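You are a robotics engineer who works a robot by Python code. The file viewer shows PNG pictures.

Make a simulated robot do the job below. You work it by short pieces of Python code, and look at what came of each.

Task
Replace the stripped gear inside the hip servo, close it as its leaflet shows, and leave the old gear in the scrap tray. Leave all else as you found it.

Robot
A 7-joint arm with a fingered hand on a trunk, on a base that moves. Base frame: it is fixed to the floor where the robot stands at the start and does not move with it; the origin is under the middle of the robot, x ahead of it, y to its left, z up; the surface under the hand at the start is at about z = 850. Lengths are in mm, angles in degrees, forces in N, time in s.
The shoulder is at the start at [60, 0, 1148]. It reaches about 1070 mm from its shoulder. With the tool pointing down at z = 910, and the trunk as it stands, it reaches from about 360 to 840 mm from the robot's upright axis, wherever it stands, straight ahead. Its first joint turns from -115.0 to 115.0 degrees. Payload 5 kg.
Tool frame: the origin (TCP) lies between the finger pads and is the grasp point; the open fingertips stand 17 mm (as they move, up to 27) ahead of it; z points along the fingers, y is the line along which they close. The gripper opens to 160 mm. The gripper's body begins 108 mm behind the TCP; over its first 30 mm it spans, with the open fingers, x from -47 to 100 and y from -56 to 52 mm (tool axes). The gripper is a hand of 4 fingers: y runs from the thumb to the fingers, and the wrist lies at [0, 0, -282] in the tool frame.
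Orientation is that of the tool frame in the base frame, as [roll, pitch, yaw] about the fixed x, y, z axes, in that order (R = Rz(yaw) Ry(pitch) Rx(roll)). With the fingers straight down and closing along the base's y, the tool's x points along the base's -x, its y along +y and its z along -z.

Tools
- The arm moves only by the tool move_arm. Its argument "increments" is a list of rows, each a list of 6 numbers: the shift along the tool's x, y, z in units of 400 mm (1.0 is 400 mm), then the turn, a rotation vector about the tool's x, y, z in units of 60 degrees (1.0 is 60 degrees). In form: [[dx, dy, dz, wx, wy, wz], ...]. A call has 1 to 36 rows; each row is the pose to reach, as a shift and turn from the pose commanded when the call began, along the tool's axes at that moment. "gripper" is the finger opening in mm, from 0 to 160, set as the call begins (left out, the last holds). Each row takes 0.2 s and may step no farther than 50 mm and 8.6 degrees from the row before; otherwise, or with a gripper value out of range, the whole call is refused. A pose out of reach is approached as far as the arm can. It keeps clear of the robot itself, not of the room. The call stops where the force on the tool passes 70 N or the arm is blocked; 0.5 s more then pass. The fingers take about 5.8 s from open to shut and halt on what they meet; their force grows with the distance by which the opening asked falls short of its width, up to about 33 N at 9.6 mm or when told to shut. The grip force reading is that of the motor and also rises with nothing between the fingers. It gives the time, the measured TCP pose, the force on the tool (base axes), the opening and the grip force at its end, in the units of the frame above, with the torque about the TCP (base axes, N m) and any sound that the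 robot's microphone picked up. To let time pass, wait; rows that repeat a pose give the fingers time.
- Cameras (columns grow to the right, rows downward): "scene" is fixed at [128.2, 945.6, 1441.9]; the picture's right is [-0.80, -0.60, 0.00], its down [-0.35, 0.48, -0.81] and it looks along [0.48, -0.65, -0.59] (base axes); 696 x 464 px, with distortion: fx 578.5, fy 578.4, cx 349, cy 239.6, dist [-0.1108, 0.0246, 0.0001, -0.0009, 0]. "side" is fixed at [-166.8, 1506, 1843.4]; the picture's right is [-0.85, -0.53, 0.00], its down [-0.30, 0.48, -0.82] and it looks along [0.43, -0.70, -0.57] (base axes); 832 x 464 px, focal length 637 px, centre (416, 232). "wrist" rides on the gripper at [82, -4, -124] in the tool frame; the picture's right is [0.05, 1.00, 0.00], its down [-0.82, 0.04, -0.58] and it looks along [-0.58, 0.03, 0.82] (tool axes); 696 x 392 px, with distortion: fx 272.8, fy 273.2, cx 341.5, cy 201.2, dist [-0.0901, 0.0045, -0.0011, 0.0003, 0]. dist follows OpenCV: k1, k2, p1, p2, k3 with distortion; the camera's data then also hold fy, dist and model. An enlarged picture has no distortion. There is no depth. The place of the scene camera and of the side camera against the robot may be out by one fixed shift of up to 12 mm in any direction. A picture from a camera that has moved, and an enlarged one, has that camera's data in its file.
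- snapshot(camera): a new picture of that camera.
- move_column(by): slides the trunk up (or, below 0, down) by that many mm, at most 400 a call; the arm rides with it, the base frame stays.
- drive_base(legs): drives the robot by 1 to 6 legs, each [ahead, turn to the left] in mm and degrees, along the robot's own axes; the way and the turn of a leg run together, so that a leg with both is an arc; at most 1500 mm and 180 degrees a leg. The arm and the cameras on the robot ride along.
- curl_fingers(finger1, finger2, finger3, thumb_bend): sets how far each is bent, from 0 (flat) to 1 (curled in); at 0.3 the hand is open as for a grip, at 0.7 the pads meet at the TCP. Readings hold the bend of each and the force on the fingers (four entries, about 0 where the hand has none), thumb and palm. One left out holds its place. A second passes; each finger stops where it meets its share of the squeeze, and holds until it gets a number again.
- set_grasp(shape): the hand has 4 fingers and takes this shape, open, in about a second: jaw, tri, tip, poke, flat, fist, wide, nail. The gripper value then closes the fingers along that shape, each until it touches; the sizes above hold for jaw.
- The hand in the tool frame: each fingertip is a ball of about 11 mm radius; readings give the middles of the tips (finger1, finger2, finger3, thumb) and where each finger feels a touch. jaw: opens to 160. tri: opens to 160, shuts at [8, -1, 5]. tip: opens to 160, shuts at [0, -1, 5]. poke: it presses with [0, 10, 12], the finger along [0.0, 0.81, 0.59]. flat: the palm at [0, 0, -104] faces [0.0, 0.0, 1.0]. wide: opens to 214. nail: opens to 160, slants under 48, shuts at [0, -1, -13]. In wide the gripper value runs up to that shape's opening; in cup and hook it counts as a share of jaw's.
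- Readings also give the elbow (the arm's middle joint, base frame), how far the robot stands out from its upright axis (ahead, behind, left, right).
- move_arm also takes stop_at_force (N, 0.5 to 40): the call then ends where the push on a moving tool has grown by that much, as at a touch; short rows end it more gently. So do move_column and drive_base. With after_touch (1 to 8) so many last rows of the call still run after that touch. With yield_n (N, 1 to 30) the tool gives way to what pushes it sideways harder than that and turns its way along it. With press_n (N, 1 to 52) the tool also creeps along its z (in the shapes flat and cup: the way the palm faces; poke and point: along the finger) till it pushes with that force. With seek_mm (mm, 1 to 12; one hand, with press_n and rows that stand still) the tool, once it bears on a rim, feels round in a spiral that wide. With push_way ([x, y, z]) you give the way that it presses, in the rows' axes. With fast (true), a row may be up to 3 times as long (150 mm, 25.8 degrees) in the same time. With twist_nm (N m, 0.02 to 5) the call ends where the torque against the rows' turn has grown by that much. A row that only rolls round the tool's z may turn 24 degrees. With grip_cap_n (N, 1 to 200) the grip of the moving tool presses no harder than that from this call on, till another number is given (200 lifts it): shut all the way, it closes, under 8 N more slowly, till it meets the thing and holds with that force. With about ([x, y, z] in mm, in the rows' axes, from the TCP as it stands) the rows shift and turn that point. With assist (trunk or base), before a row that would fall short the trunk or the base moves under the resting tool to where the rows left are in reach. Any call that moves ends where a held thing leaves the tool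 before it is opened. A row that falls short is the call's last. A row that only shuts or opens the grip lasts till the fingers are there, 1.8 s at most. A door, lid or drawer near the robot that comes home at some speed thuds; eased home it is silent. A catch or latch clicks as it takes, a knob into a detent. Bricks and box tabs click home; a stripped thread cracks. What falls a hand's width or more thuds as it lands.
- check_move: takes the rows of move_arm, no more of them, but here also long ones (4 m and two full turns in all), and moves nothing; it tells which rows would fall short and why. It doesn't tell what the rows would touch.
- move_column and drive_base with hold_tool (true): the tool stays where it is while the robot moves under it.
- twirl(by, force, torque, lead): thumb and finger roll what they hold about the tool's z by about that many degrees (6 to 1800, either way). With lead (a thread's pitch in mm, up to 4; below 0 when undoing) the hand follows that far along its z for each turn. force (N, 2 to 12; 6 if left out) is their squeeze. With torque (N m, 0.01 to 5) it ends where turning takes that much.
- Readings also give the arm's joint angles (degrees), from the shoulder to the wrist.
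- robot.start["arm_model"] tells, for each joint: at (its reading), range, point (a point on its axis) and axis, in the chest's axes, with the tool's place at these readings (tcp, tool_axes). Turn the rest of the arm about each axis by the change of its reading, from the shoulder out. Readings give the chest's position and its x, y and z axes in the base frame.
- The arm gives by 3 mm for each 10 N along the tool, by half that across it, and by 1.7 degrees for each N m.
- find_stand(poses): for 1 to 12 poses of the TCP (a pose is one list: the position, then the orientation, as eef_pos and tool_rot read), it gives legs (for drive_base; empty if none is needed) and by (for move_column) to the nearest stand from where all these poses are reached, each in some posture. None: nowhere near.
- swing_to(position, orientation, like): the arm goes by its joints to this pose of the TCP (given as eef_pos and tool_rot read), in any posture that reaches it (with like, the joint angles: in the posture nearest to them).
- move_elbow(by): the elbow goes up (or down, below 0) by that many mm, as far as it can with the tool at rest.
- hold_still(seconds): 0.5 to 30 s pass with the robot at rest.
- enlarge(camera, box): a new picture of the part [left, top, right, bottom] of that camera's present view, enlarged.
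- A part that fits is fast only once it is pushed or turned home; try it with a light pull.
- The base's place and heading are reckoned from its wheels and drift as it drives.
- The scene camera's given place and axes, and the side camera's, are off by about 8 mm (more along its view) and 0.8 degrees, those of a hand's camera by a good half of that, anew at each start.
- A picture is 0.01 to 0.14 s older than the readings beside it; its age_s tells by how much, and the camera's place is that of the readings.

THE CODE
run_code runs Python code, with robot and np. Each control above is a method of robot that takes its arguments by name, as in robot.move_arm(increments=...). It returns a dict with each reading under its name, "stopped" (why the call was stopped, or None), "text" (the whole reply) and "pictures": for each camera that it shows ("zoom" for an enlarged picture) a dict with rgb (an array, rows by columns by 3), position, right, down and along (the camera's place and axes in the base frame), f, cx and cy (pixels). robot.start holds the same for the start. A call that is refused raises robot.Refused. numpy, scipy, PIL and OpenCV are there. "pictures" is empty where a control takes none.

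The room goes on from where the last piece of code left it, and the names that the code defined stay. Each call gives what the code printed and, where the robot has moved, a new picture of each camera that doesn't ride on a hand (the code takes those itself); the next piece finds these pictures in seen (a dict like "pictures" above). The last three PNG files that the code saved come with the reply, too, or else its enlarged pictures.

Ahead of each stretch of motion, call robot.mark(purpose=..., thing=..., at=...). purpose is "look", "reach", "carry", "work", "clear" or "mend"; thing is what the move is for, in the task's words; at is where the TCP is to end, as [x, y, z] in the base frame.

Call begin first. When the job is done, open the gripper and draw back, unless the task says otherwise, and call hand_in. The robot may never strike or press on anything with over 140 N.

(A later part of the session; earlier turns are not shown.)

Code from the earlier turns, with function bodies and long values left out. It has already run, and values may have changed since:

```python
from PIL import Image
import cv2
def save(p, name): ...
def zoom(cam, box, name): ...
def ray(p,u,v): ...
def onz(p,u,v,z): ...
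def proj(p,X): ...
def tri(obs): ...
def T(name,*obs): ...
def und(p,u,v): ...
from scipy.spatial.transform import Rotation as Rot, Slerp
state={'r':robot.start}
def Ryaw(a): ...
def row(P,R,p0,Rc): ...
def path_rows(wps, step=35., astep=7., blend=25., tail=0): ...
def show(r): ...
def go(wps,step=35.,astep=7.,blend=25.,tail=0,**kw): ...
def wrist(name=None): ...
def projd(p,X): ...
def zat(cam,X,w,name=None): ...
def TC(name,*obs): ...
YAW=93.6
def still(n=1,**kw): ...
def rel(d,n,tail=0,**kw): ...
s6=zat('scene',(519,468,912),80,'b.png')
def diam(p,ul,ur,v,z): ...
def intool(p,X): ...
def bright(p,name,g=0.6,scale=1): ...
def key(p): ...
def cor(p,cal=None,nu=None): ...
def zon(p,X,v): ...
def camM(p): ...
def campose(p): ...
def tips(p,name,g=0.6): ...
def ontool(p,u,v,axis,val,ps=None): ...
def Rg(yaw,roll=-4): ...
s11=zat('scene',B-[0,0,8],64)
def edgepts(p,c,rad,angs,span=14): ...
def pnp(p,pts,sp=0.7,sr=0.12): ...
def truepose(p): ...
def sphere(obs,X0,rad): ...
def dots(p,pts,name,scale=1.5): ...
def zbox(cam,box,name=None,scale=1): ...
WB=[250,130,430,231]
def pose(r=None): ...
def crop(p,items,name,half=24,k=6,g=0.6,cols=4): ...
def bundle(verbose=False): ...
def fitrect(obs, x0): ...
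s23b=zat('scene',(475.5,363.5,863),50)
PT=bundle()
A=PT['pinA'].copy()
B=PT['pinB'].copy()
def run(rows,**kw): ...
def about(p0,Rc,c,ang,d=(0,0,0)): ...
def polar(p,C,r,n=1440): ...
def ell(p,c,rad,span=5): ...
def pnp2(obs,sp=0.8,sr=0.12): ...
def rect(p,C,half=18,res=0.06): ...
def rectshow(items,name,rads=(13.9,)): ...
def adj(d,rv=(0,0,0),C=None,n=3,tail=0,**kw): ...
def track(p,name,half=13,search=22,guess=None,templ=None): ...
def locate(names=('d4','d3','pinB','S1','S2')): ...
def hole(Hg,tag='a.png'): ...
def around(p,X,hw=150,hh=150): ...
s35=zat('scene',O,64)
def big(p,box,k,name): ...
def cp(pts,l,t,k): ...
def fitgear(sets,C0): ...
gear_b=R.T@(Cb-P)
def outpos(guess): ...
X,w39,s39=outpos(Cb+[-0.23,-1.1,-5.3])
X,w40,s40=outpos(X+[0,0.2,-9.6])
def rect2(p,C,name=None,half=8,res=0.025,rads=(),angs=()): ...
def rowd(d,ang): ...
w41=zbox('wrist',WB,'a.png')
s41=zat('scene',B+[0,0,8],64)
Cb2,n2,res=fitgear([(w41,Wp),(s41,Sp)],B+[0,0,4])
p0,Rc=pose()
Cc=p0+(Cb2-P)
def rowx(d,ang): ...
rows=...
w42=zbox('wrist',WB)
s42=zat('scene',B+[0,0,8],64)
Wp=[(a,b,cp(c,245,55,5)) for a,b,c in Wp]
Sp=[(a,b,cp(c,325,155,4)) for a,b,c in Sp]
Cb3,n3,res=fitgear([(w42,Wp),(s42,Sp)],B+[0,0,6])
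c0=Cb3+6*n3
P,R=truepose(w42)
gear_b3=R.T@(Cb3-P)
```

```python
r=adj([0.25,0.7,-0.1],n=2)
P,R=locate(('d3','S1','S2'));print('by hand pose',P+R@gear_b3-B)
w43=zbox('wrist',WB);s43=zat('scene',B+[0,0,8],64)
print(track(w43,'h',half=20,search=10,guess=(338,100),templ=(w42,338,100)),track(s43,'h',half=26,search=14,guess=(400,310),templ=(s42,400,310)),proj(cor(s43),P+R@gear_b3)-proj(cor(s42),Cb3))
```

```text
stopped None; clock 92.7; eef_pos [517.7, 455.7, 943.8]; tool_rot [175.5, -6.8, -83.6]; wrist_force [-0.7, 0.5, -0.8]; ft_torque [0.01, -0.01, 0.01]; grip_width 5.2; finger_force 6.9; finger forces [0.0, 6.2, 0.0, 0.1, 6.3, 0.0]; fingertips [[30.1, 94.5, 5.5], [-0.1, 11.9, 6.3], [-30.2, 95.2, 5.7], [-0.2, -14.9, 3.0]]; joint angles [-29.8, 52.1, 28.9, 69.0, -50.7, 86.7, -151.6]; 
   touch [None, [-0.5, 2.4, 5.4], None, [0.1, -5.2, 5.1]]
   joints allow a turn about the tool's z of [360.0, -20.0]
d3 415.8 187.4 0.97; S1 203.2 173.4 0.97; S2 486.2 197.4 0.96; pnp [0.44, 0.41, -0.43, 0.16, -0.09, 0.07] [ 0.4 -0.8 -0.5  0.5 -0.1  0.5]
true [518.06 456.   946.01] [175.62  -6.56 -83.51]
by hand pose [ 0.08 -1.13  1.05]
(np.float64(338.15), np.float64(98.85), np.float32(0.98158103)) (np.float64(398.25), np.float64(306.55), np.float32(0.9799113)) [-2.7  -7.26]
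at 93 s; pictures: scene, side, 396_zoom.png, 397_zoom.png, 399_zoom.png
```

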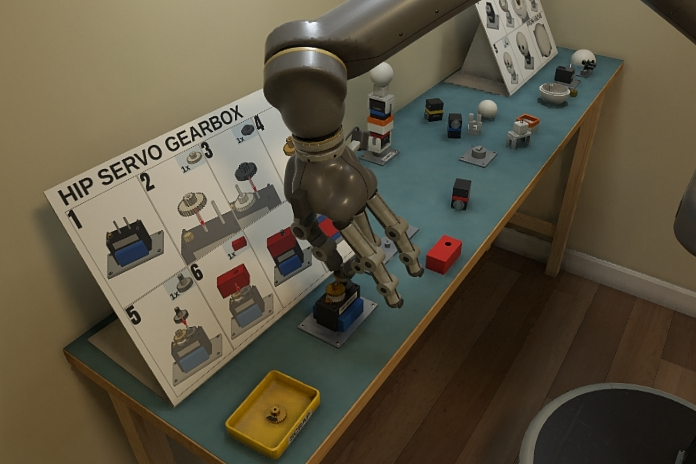

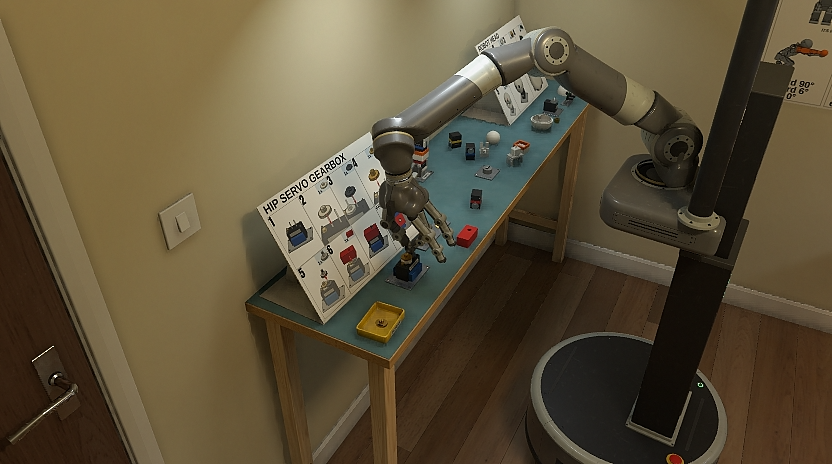

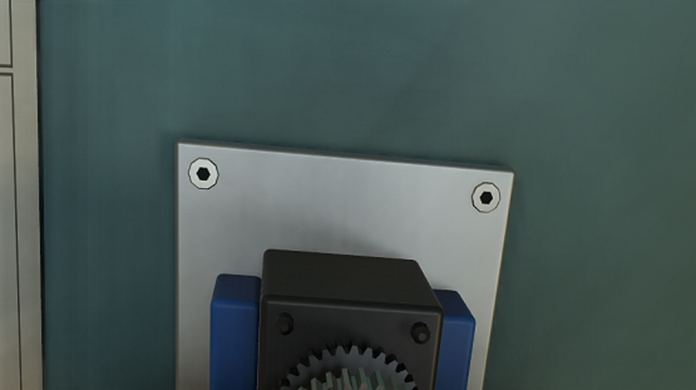

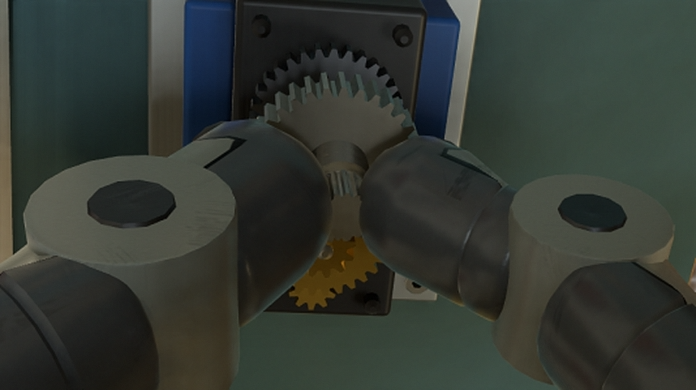

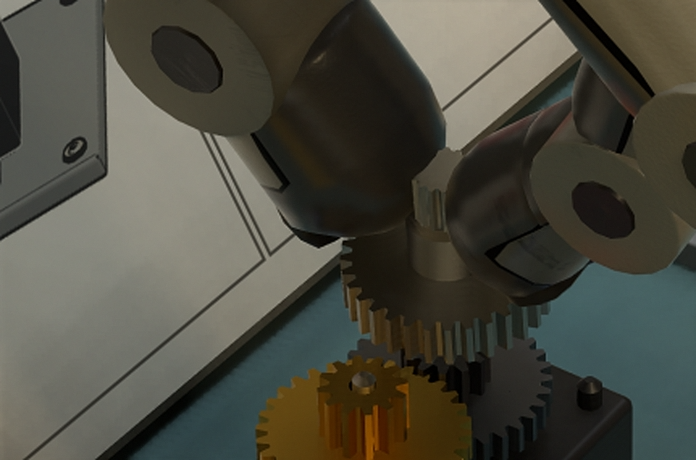

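```python
def outpos2(w,s,guess):
    u0,v0=proj(cor(w42),Cb3);u1,v1=proj(cor(s42),Cb3)
    u,v,sc=track(w,'h',half=20,search=10,guess=(338,100),templ=(w42,338,100))
    g=proj(cor(s),guess)-[u1,v1]
    u2,v2,sc2=track(s,'h',half=22,search=9,guess=(410+g[0],312+g[1]),templ=(s42,410,312))
    print(u,v,sc,u2,v2,sc2)
    X=TC('bottom',(w,u0+u-338,v0+v-100),(s,u1+u2-410,v1+v2-312));print('rel pin',X-B);return X
X=outpos2(w43,s43,Cb3+[0,0,0.6])
```

```text
338.15 98.85 0.98158103 408.25 308.55 0.9789108
bottom [518.46 455.38 920.43] [0. 0.]
rel pin [-0.01 -1.12  0.51]
at 93 s; pictures: none, as the robot has not moved
```

```python
robot.mark(purpose='work',thing='output gear',at=[518.0,455.2,936.6])
p0,Rc=pose();Cc=p0+Rc@gear_b3
rows=[rowx([0,0.65,0],0)]+[rowx([0,0.65,z],0) for z in (-0.4,-1.0,-1.7,-2.5,-3.3)]+[rowx([0,y,z],a) for y,z,a in ((0.8,-4.1,0.8),(1.0,-5,1.7),(1.2,-6,2.6),(1.4,-7.1,3.2),(1.5,-8.2,3.5),(1.5,-9.3,3.5))]
r=run(rows,stop_at_force=2.5)
P,R=locate(('d3','S1','S2'));print('by hand pose',P+R@gear_b3-B)
w44=zbox('wrist',WB,'a.png');s44=zat('scene',B+[0,0,8],64);bright(s44,'b.png',scale=1.5)
X=outpos2(w44,s44,P+R@gear_b3)
```

```text
stopped stopped in row 7: the force on the tool changed by as much as was asked; the commanded pose now lies on the row's line, as far along as the tool got; clock 94.7; eef_pos [518.3, 457.3, 943.0]; tool_rot [175.5, -6.8, -83.6]; wrist_force [0.5, -1.3, 0.3]; ft_torque [-0.01, -0.05, 0.0]; grip_width 5.0; finger_force 6.6; finger forces [0.1, 6.5, 0.0, 0.0, 6.3, 0.0]; fingertips [[30.1, 94.5, 5.5], [-0.1, 11.9, 6.3], [-30.2, 95.2, 5.7], [-0.2, -14.9, 3.0]]; joint angles [-29.9, 52.4, 28.9, 68.8, -50.7, 86.6, -151.5]; 
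   touch [None, [0.4, 2.5, 5.8], None, [0.4, -4.8, 5.2]]
   joints allow a turn about the tool's z of [360.0, -20.0]
   stopped in row 7 the force on the tool changed by as much as was asked; the commanded pose now lies on the row's line, as far along as the tool got
d3 415.0 186.6 0.96; S1 199.6 174.4 0.97; S2 485.6 198.6 0.96; pnp [-0.05, 0.45, -0.1, 0.13, -0.06, 0.06] [ 0.4 -0.7 -0.4  0.4 -0.   0.4]
true [518.04 456.96 943.35] [175.68  -6.63 -83.56]
by hand pose [ 0.09 -0.2  -1.61]
338.75 101.35 0.9174344 402.25 321.85 0.97148955
bottom [518.53 456.38 918.81] [0.1 0.1]
rel pin [ 0.06 -0.11 -1.11]
at 95 s; pictures: scene, side, a.png, b.png
```

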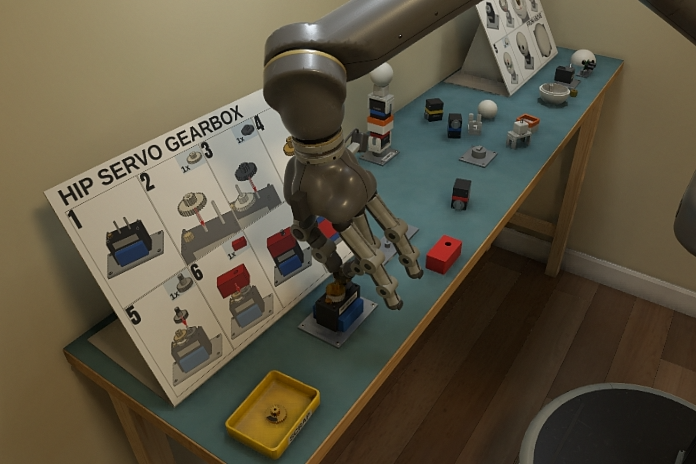

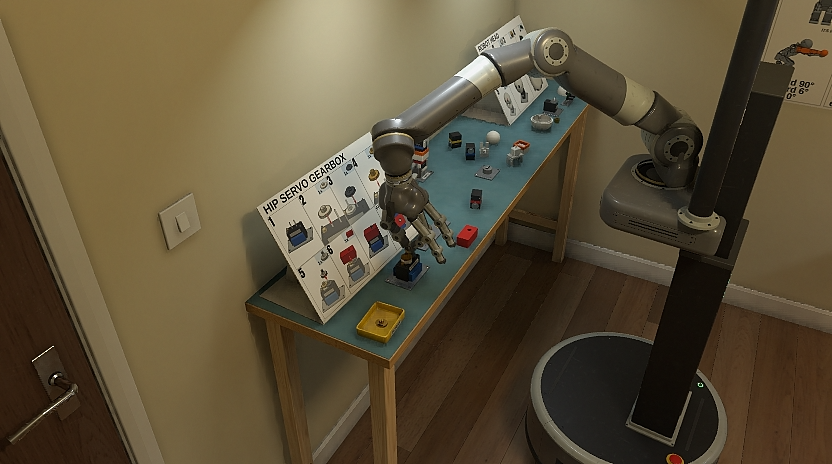

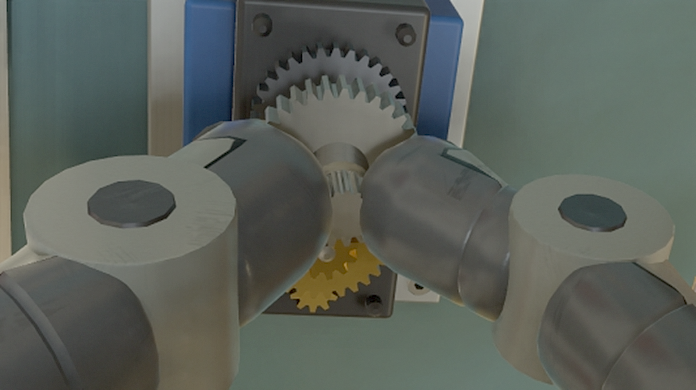

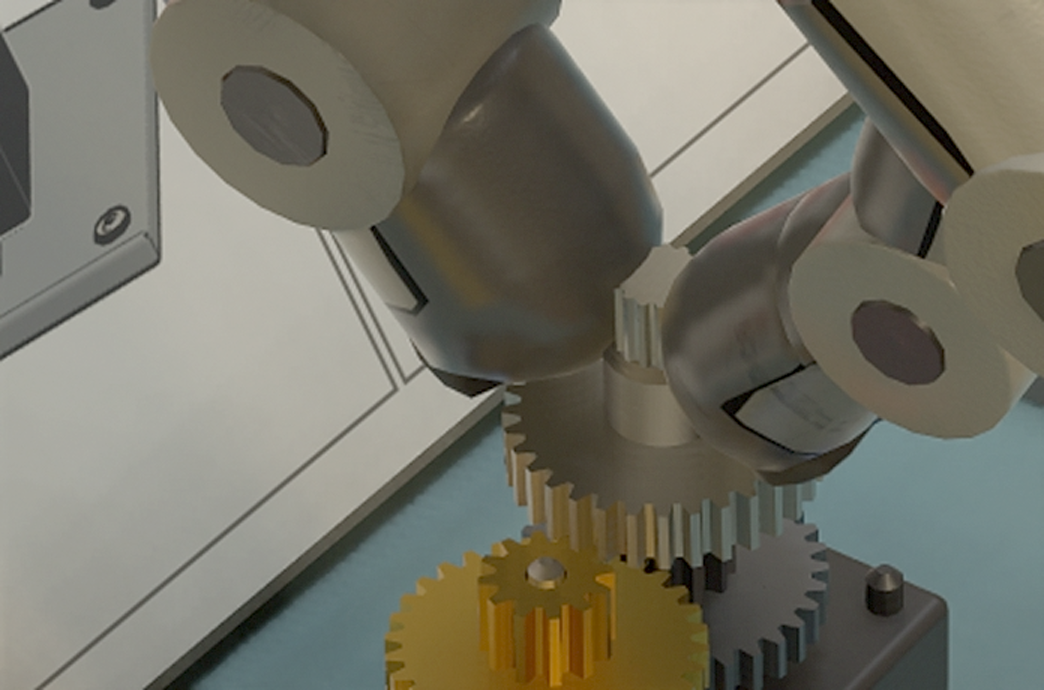

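```python
def cut(p,box,k):
    l,t,r_,b=box;im=(255*(p['rgb'][t:b,l:r_]/255.)**0.5).astype(np.uint8);return cv2.resize(im,None,fx=k,fy=k,interpolation=cv2.INTER_CUBIC)
Image.fromarray(np.vstack([np.hstack([cut(p,(250,300,480,460),3) for p in ps]) for ps in ((s39,s41),(s43,s44))])).save('a.png')
for nm,(u,v) in {'pinion left':(328,392),'pinion front':(365,415),'wheel left':(270,425),'wheel right':(462,425),'black':(535,385)}.items():
    print(nm,[np.round(np.array(track(p,'h',half=12,search=6,guess=(u,v),templ=(s39,u,v)))-[u,v,0],2).tolist() for p in (s40,s41,s43,s44)])
d44=zat('side',(A+B)/2,40);bright(d44,'b.png')
r2=robot.hold_still(seconds=0.5) if False else None
```

```text
pinion left [[-0.25, -0.15, 0.93], [-0.25, -0.35, 0.91], [-0.15, 1.55, 0.96], [0.85, -1.35, 0.92]]
pinion front [[-0.05, -0.05, 0.97], [0.35, -0.15, 0.95], [0.15, 1.45, 0.96], [1.45, -0.65, 0.89]]
wheel left [[0.15, -0.15, 0.99], [0.25, 0.25, 0.98], [0.15, 1.55, 0.97], [1.05, -1.15, 0.97]]
wheel right [[0.05, 0.45, 0.9], [0.25, 0.45, 0.86], [-0.05, 1.15, 0.96], [0.65, 0.65, 0.95]]
black [[0.15, 0.15, 1.0], [-0.05, 0.05, 0.99], [0.05, 0.15, 0.99], [0.25, 0.15, 0.98]]
at 95 s; pictures: a.png, b.png
```

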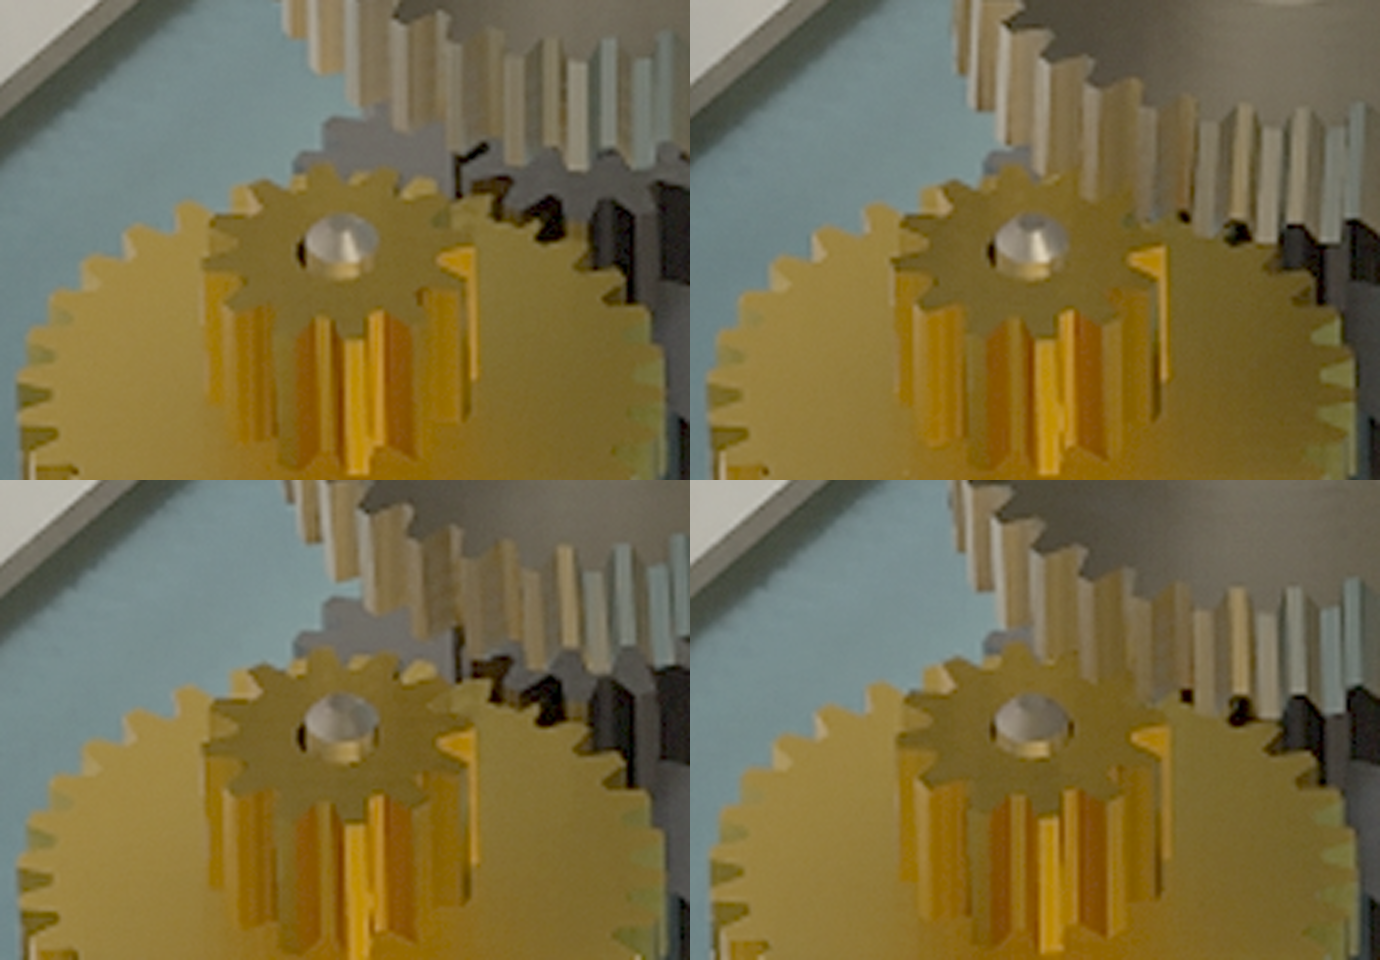

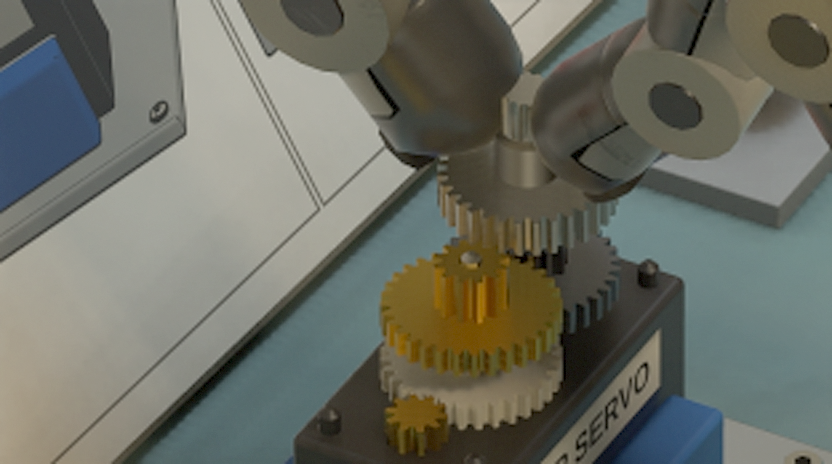

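```python
ims=[rect2(s11,PT['shaft'],half=5,res=0.025,angs=(93.6,273.6)),rect2(s23b,PT['out'],half=5,res=0.025,angs=(93.6,273.6)),rect2(s35,PT['out2'],half=5,res=0.025,angs=(93.6,273.6))]
ims2=[rect2(s11,PT['shaft']-[0,0,15],half=15,res=0.075,angs=(93.6,273.6)),rect2(s23b,PT['out']-[0,0,15],half=15,res=0.075,angs=(93.6,273.6)),rect2(s35,PT['out2']-[0,0,15],half=15,res=0.075,angs=(93.6,273.6))]
Image.fromarray(np.vstack([np.hstack(ims),np.hstack(ims2)])).save('a.png')
```

```text
at 95 s; pictures: a.png
```

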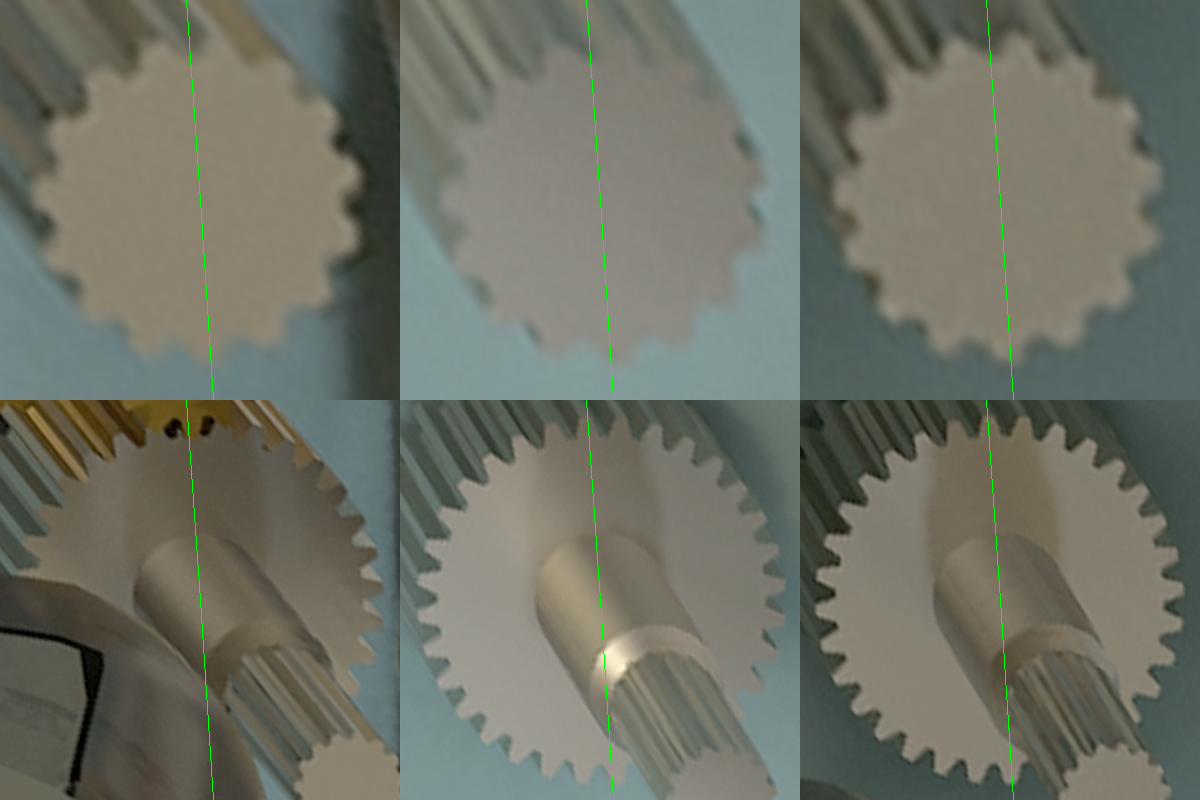

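```python
robot.mark(purpose='mend',thing='output gear',at=[518.0,458.3,944.5])
p0,Rc=pose();Cc=p0+Rc@gear_b3
rows=[rowx([0,-0.2,0.8],-0.7),rowx([0,-0.6,1.4],-2.4),rowx([0,-0.9,1.9],-4.1),rowx([0,-1.1,2.1],-5.2)]
r=run(rows+[rows[-1]])
P,R=locate(('d3','S1','S2'));print('by hand pose',P+R@gear_b3-B)
w45=zbox('wrist',WB,'a.png');s45=zat('scene',B+[0,0,8],64);bright(s45,'b.png',scale=1.5)
gear_n3=truepose(w42)[1].T@n3
def overlay(items,Cb_,n_,name):
    n_=n_/np.linalg.norm(n_);e1_=np.cross([0,1,0],n_);e1_/=np.linalg.norm(e1_);e2_=np.cross(n_,e1_);ims=[]
    for p,box,k in items:
        im=cut(p,box,k).copy();q=cor(p)
        for rad,z in ((13.85,0),(13.85,6),(4.85,6),(3.95,21)):
            pts=np.array([proj(q,Cb_+n_*z+rad*(np.cos(t)*e1_+np.sin(t)*e2_)) for t in np.linspace(0,2*np.pi,90)])
            pts=((pts-box[:2]+.5)*k-.5)*16
            cv2.polylines(im,[pts.astype(np.int32)],False,(255,0,0),1,cv2.LINE_AA,4)
        ims.append(im)
    Image.fromarray(np.hstack(ims)).save(name)
print('tilt',np.degrees((R@gear_n3)[:2]))
overlay([(w45,(235,40,445,280),3),(s45,(325,150,565,390),3)],P+R@gear_b3,R@gear_n3,'c.png')
```

```text
stopped None; clock 95.9; eef_pos [517.5, 458.8, 943.5]; tool_rot [175.4, -11.8, -83.3]; wrist_force [0.4, -0.1, -0.4]; ft_torque [0.06, 0.01, 0.0]; grip_width 4.8; finger_force 7.4; finger forces [0.1, 6.1, 0.0, 0.0, 6.3, 0.1]; fingertips [[30.1, 94.5, 5.5], [-0.1, 11.9, 6.3], [-30.2, 95.2, 5.7], [-0.2, -14.9, 3.0]]; joint angles [-34.2, 54.7, 25.8, 63.4, -54.6, 94.2, -154.2]; 
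   touch [None, [-1.2, 3.3, 5.6], None, [0.4, -5.1, 5.1]]
   joints allow a turn about the tool's z of [360.0, -20.0]
d3 416.2 194.4 0.92; S1 204.4 173.2 0.97; S2 483.8 197.8 0.97; pnp [0.2, -0.08, -1.02, 0.26, -0.05, 0.09] [ 0.4 -1.5 -0.5  0.8  0.   0.9]
true [517.84 458.95 944.39] [175.48 -11.63 -83.17]
by hand pose [ 0.07 -0.38 -0.42]
tilt [-1.07  9.19]
at 96 s; pictures: scene, side, a.png, b.png, c.png
```

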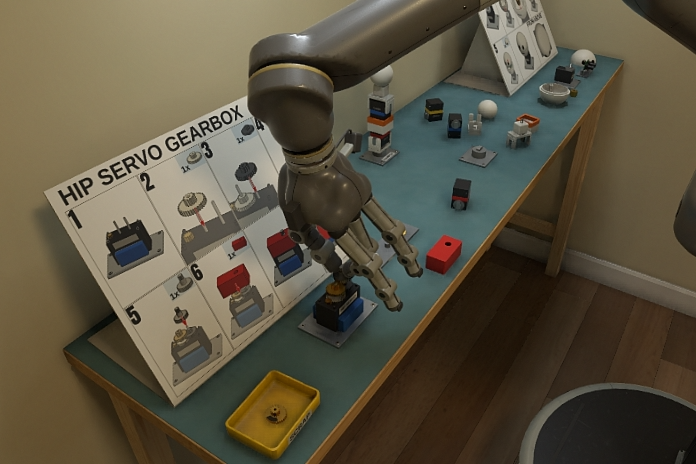

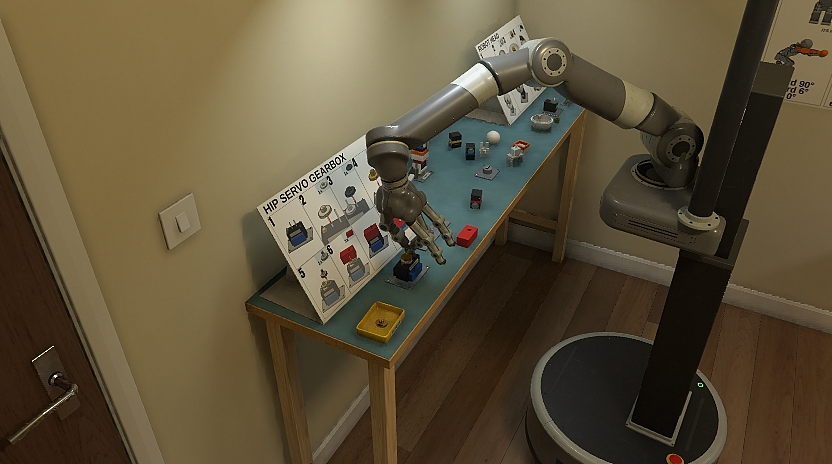

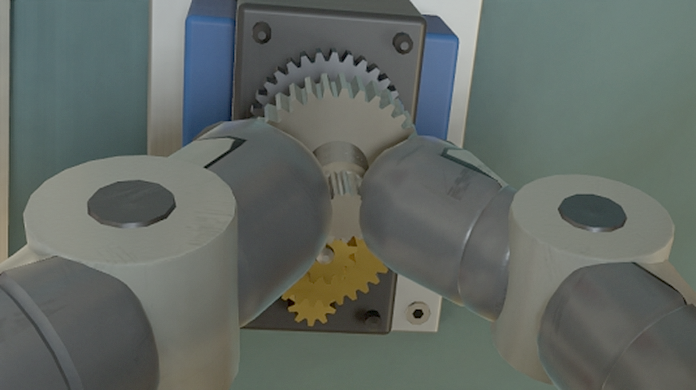

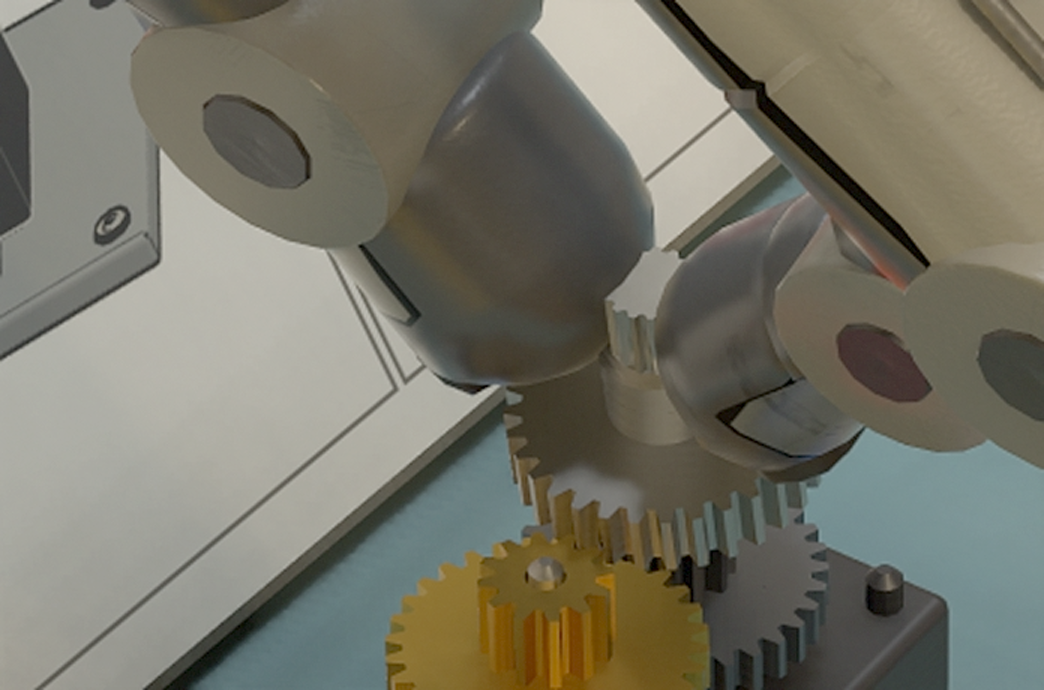

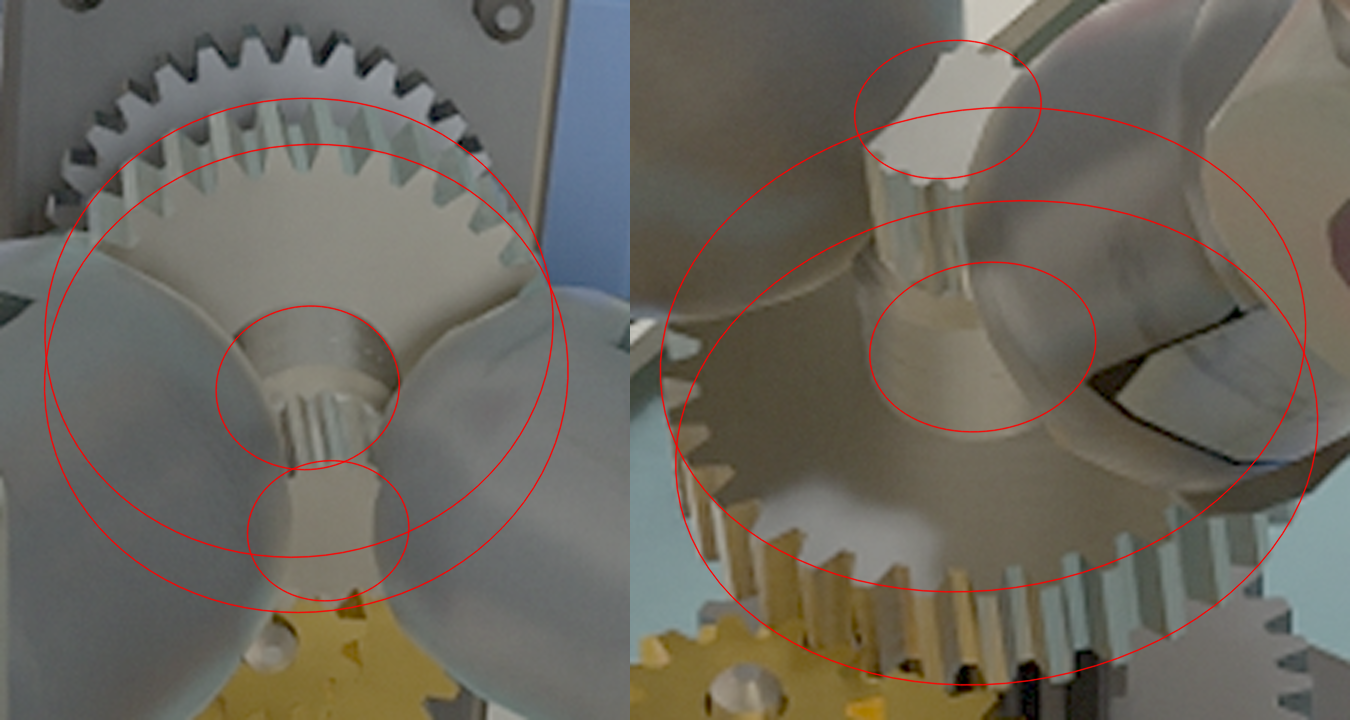

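```python
robot.mark(purpose='work',thing='output gear',at=[518.0,456.3,936.8])
p0,Rc=pose();Cc=p0+Rc@gear_b3
rows=[rowx([0,y,z],a) for y,z,a in ((0,-0.6,0),(0.1,-1.3,0.4),(0.2,-2.1,1.2),(0.35,-3,2.3),(0.5,-4,3.5),(0.6,-5,4.6),(0.7,-6,5.5),(0.8,-7,6.1),(0.8,-8,6.3))]
r=run(rows,stop_at_force=3)
P,R=locate(('d3','S1','S2'));print('by hand pose',P+R@gear_b3-B,'tilt',np.degrees((R@gear_n3)[:2]))
w46=zbox('wrist',WB,'a.png');s46=zat('scene',B+[0,0,8],64);bright(s46,'b.png',scale=1.5)
overlay([(w46,(235,40,445,280),3),(s46,(325,180,565,420),3)],P+R@gear_b3,R@gear_n3,'c.png')
```

```text
stopped None; clock 97.9; eef_pos [517.7, 456.6, 935.8]; tool_rot [175.8, -5.8, -83.1]; wrist_force [-0.1, -0.6, -0.7]; ft_torque [-0.01, 0.0, 0.01]; grip_width 4.8; finger_force 6.9; finger forces [0.1, 6.5, 0.1, 0.0, 6.1, 0.0]; fingertips [[30.1, 94.5, 5.5], [-0.1, 11.9, 6.3], [-30.2, 95.2, 5.7], [-0.2, -14.9, 3.0]]; joint angles [-29.1, 52.3, 29.4, 70.1, -50.0, 84.3, -150.9]; 
   touch [None, [-1.0, 3.7, 6.1], None, [0.2, -5.6, 3.7]]
   joints allow a turn about the tool's z of [360.0, -20.0]
d3 412.2 186.4 0.97; S1 190.2 170.6 0.98; S2 485.4 198.2 0.97; pnp [-0.86, 0.3, 0.49, 0.09, -0.03, 0.03] [ 0.4 -0.4 -0.5  0.2  0.1  0.3]
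true [517.89 456.93 937.2 ] [175.73  -5.68 -83.11]
by hand pose [-0.08  0.18 -7.77] tilt [-0.62  3.28]
at 98 s; pictures: scene, side, a.png, b.png, c.png
```

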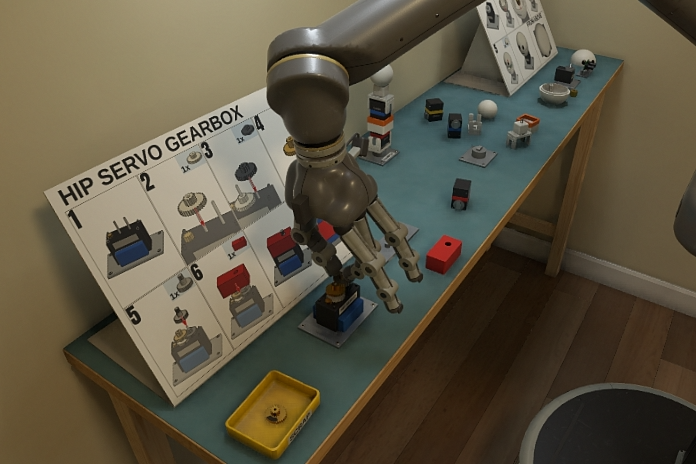

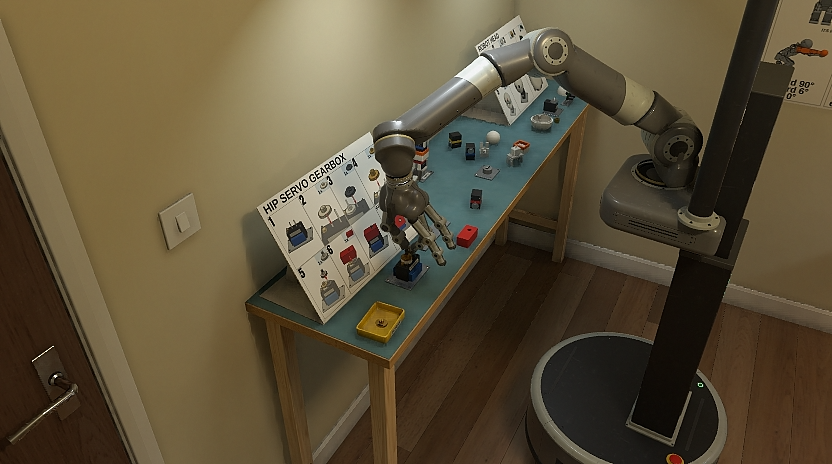

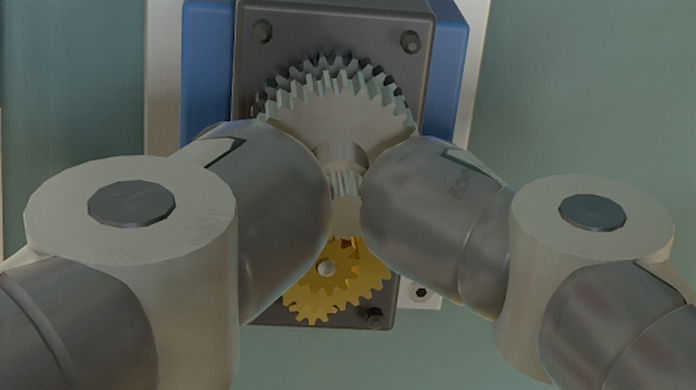

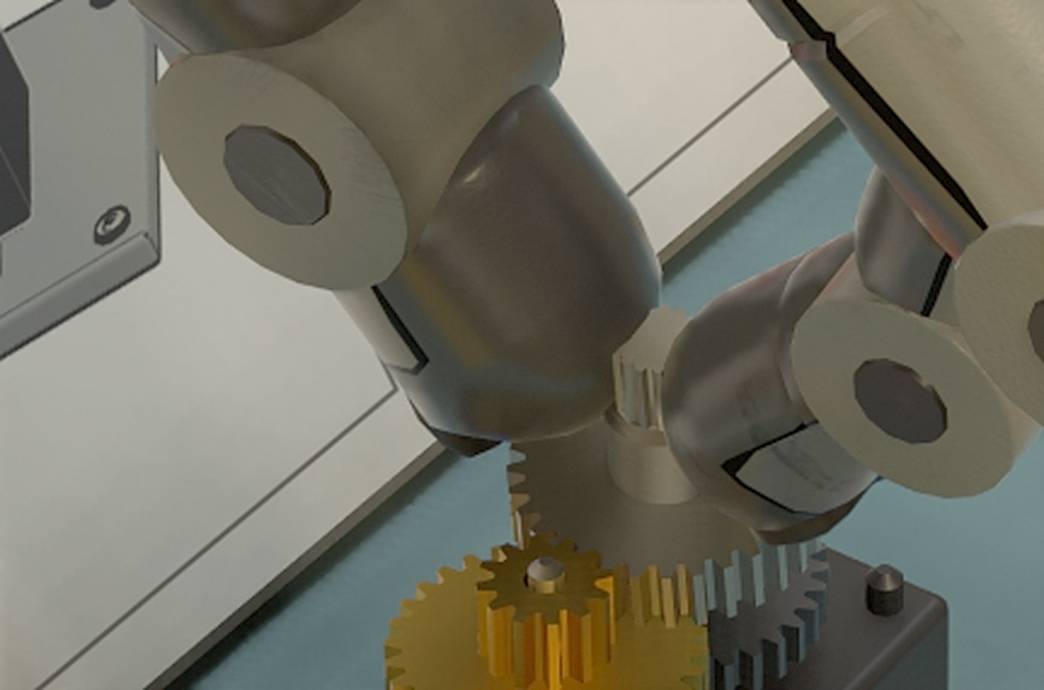

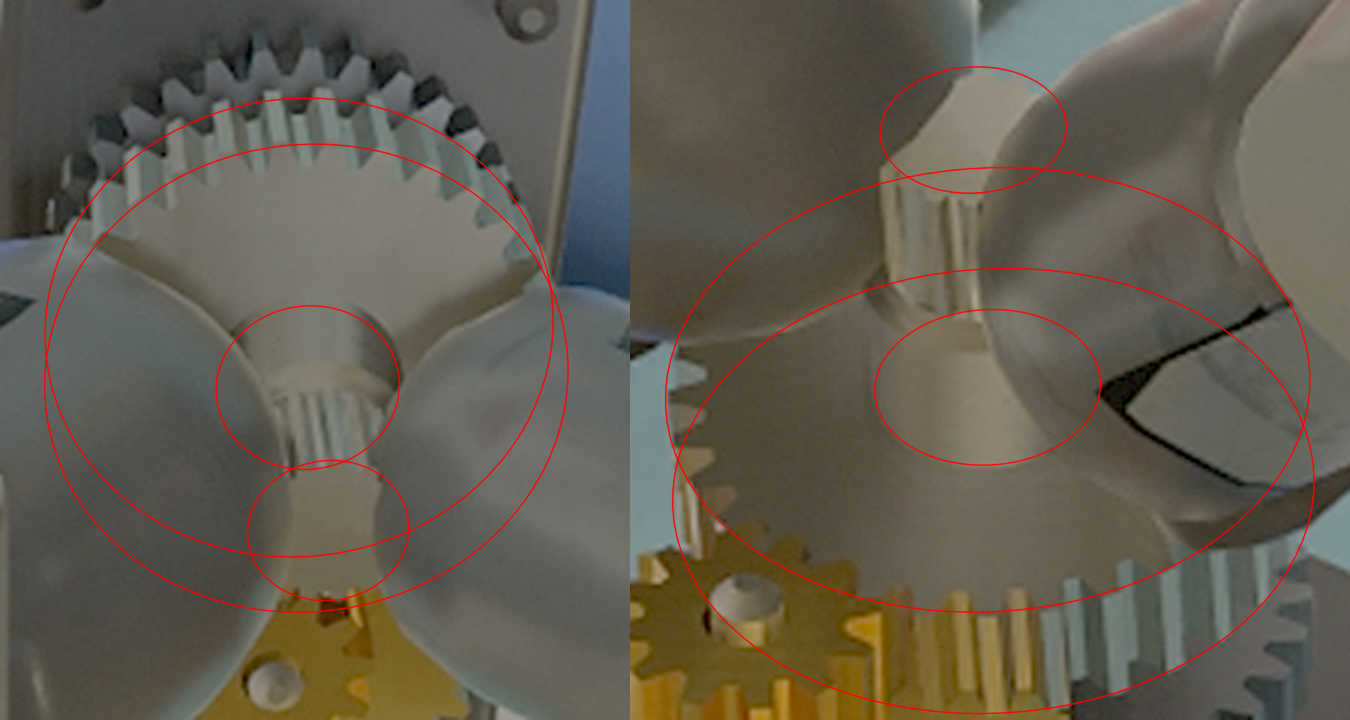

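```python
p0,Rc=pose()
r=run([row(p0+np.array(d),Rc,p0,Rc) for d in ((0.1,-0.7,-0.1),(0.25,-1.4,-0.4),(0.3,-1.6,-0.8),(0.3,-1.6,-1.1))],stop_at_force=3)
P,R=locate(('d3','S1','S2'));print('top by hand pose',P+R@(gear_b3+21*gear_n3)-PT['shaft'])
w47=zbox('wrist',WB);s47=zat('scene',B+[0,0,8],64)
overlay([(w47,(235,40,445,280),3),(s47,(325,180,565,420),3)],np.array([B[0],B[1],911.8]),np.array([0,0,1.]),'c.png')
```

```text
stopped None; clock 99.0; eef_pos [517.6, 453.2, 935.5]; tool_rot [175.8, -5.7, -83.1]; wrist_force [0.6, 1.4, 0.3]; ft_torque [0.04, 0.0, -0.01]; grip_width 4.8; finger_force 7.1; finger forces [0.0, 6.3, 0.0, 0.1, 6.4, 0.0]; fingertips [[30.1, 94.5, 5.5], [-0.1, 11.9, 6.3], [-30.2, 95.2, 5.7], [-0.2, -14.9, 3.0]]; joint angles [-28.8, 52.1, 29.4, 70.6, -49.8, 83.9, -150.8]; 
   touch [None, [-0.4, 3.6, 5.0], None, [0.1, -5.3, 5.4]]
   joints allow a turn about the tool's z of [360.0, -20.0]
d3 417.4 189.2 0.97; S1 195.2 171.8 0.98; S2 490.8 199.2 0.97; pnp [0.18, 0.41, -0.35, 0.16, -0.08, 0.06] [ 0.4 -0.8 -0.5  0.4 -0.1  0.5]
true [518.35 455.37 936.7 ] [175.72  -5.6  -83.07]
top by hand pose [ 0.14 -0.36 -0.15]
at 99 s; pictures: scene, side, c.png
```

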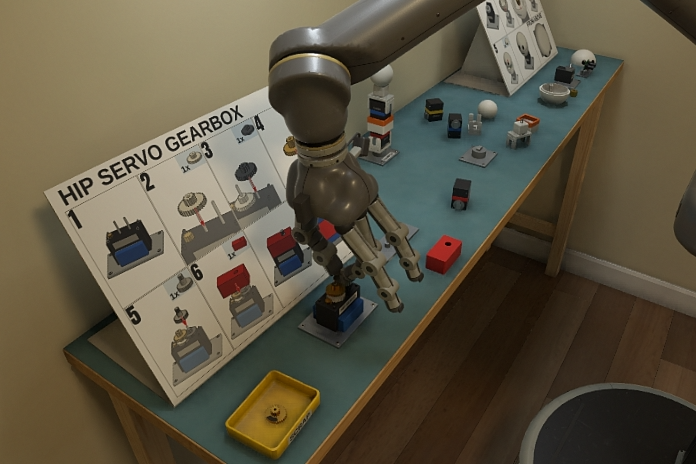

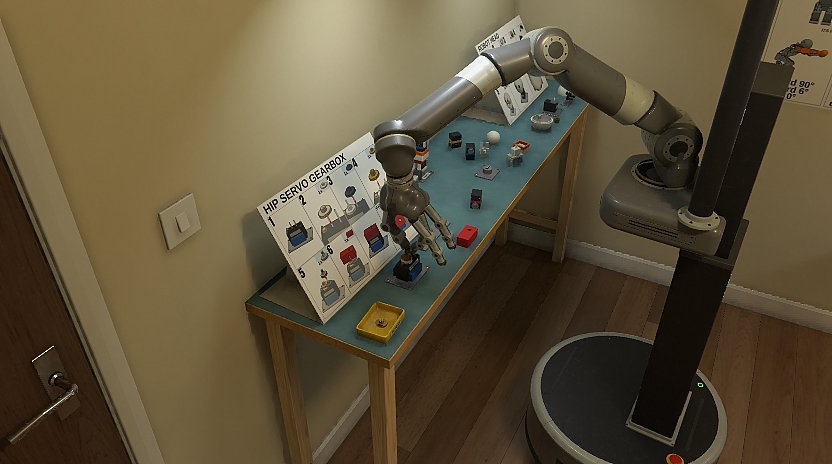

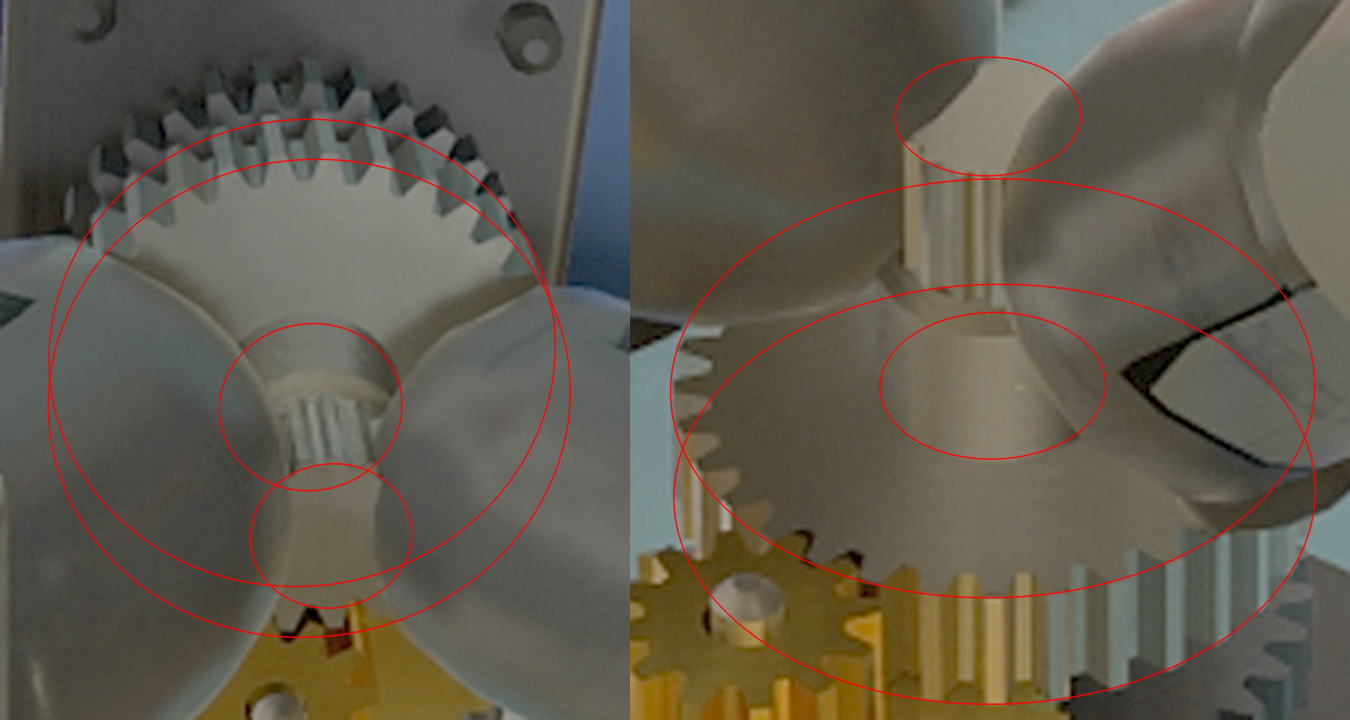

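```python
robot.mark(purpose='clear',thing='output gear',at=[478,345,970])
r=still(1,gripper=18,grip_cap_n=20)
p0,Rc=pose()
r=go([(p0+[0,0,42],Rg(YAW+2,-3)@Rot.from_euler('y',4,degrees=True).as_matrix()),((478,345,970),Ryaw(YAW))],step=28,blend=20,gripper=60)
robot.mark(purpose='reach',thing='hip servo lid',at=[462,262.5,873])
r=robot.set_grasp(shape='jaw'); state['r']=r; show(r)
s48=zat('scene',(519,468,912),80)
Image.fromarray(np.hstack([around(s6,(A+B)/2-[0,0,6],150,180),around(s48,(A+B)/2-[0,0,6],150,180)])).save('a.png')
s48b=zat('scene',(461,262,865),90,'b.png')
w48=zat('wrist',(520,455,900),140);bright(w48,'c.png')
```

```text
stopped None; clock 100.5; eef_pos [517.5, 454.8, 934.4]; tool_rot [175.8, -5.8, -83.1]; wrist_force [-0.2, 0.0, -0.4]; ft_torque [0.03, 0.0, 0.02]; grip_width 17.9; finger_force 0.0; finger forces [0.1, 0.0, 0.0, 0.0, 0.1, 0.0]; fingertips [[29.8, 122.2, -13.2], [0.6, 19.1, 6.1], [-30.0, 124.3, -14.2], [0.1, -20.8, 4.0]]; joint angles [-28.9, 52.2, 29.4, 70.6, -49.9, 83.9, -150.8]; 
   mean force [-0.18, 0.37, 0.44]
   joints allow a turn about the tool's z of [360.0, -20.0]
8 rows
stopped None; clock 102.7; eef_pos [476.7, 345.2, 969.6]; tool_rot [-179.9, 0.2, -86.8]; wrist_force [0.1, 0.3, 1.4]; ft_torque [0.02, -0.03, 0.0]; grip_width 59.9; finger_force 0.1; finger forces [0.0, 0.1, 0.0, 0.0, 0.0, 0.0]; fingertips [[30.8, 121.9, -12.1], [0.0, 40.1, 6.5], [-29.4, 122.3, -13.6], [-0.2, -42.0, 3.8]]; joint angles [-12.1, 31.7, 35.3, 102.6, -39.1, 61.6, -142.7]; 
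   joints allow a turn about the tool's z of [360.0, -40.0]
stopped None; clock 103.6; eef_pos [476.8, 345.3, 969.4]; tool_rot [-179.9, 0.0, -86.8]; wrist_force [0.7, 0.4, 0.3]; ft_torque [-0.04, 0.01, -0.02]; grip_width 160.0; finger_force 0.0; finger forces [0.0, 0.0, 0.0, 0.0, 0.1, 0.0]; fingertips [[30.4, 94.5, 5.1], [0.0, 89.0, 7.2], [-29.7, 93.2, 4.6], [0.3, -88.7, 5.5]]; joint angles [-12.1, 31.8, 35.3, 102.5, -39.1, 61.7, -142.6];
at 104 s; pictures: scene, side, a.png, b.png, c.png
```

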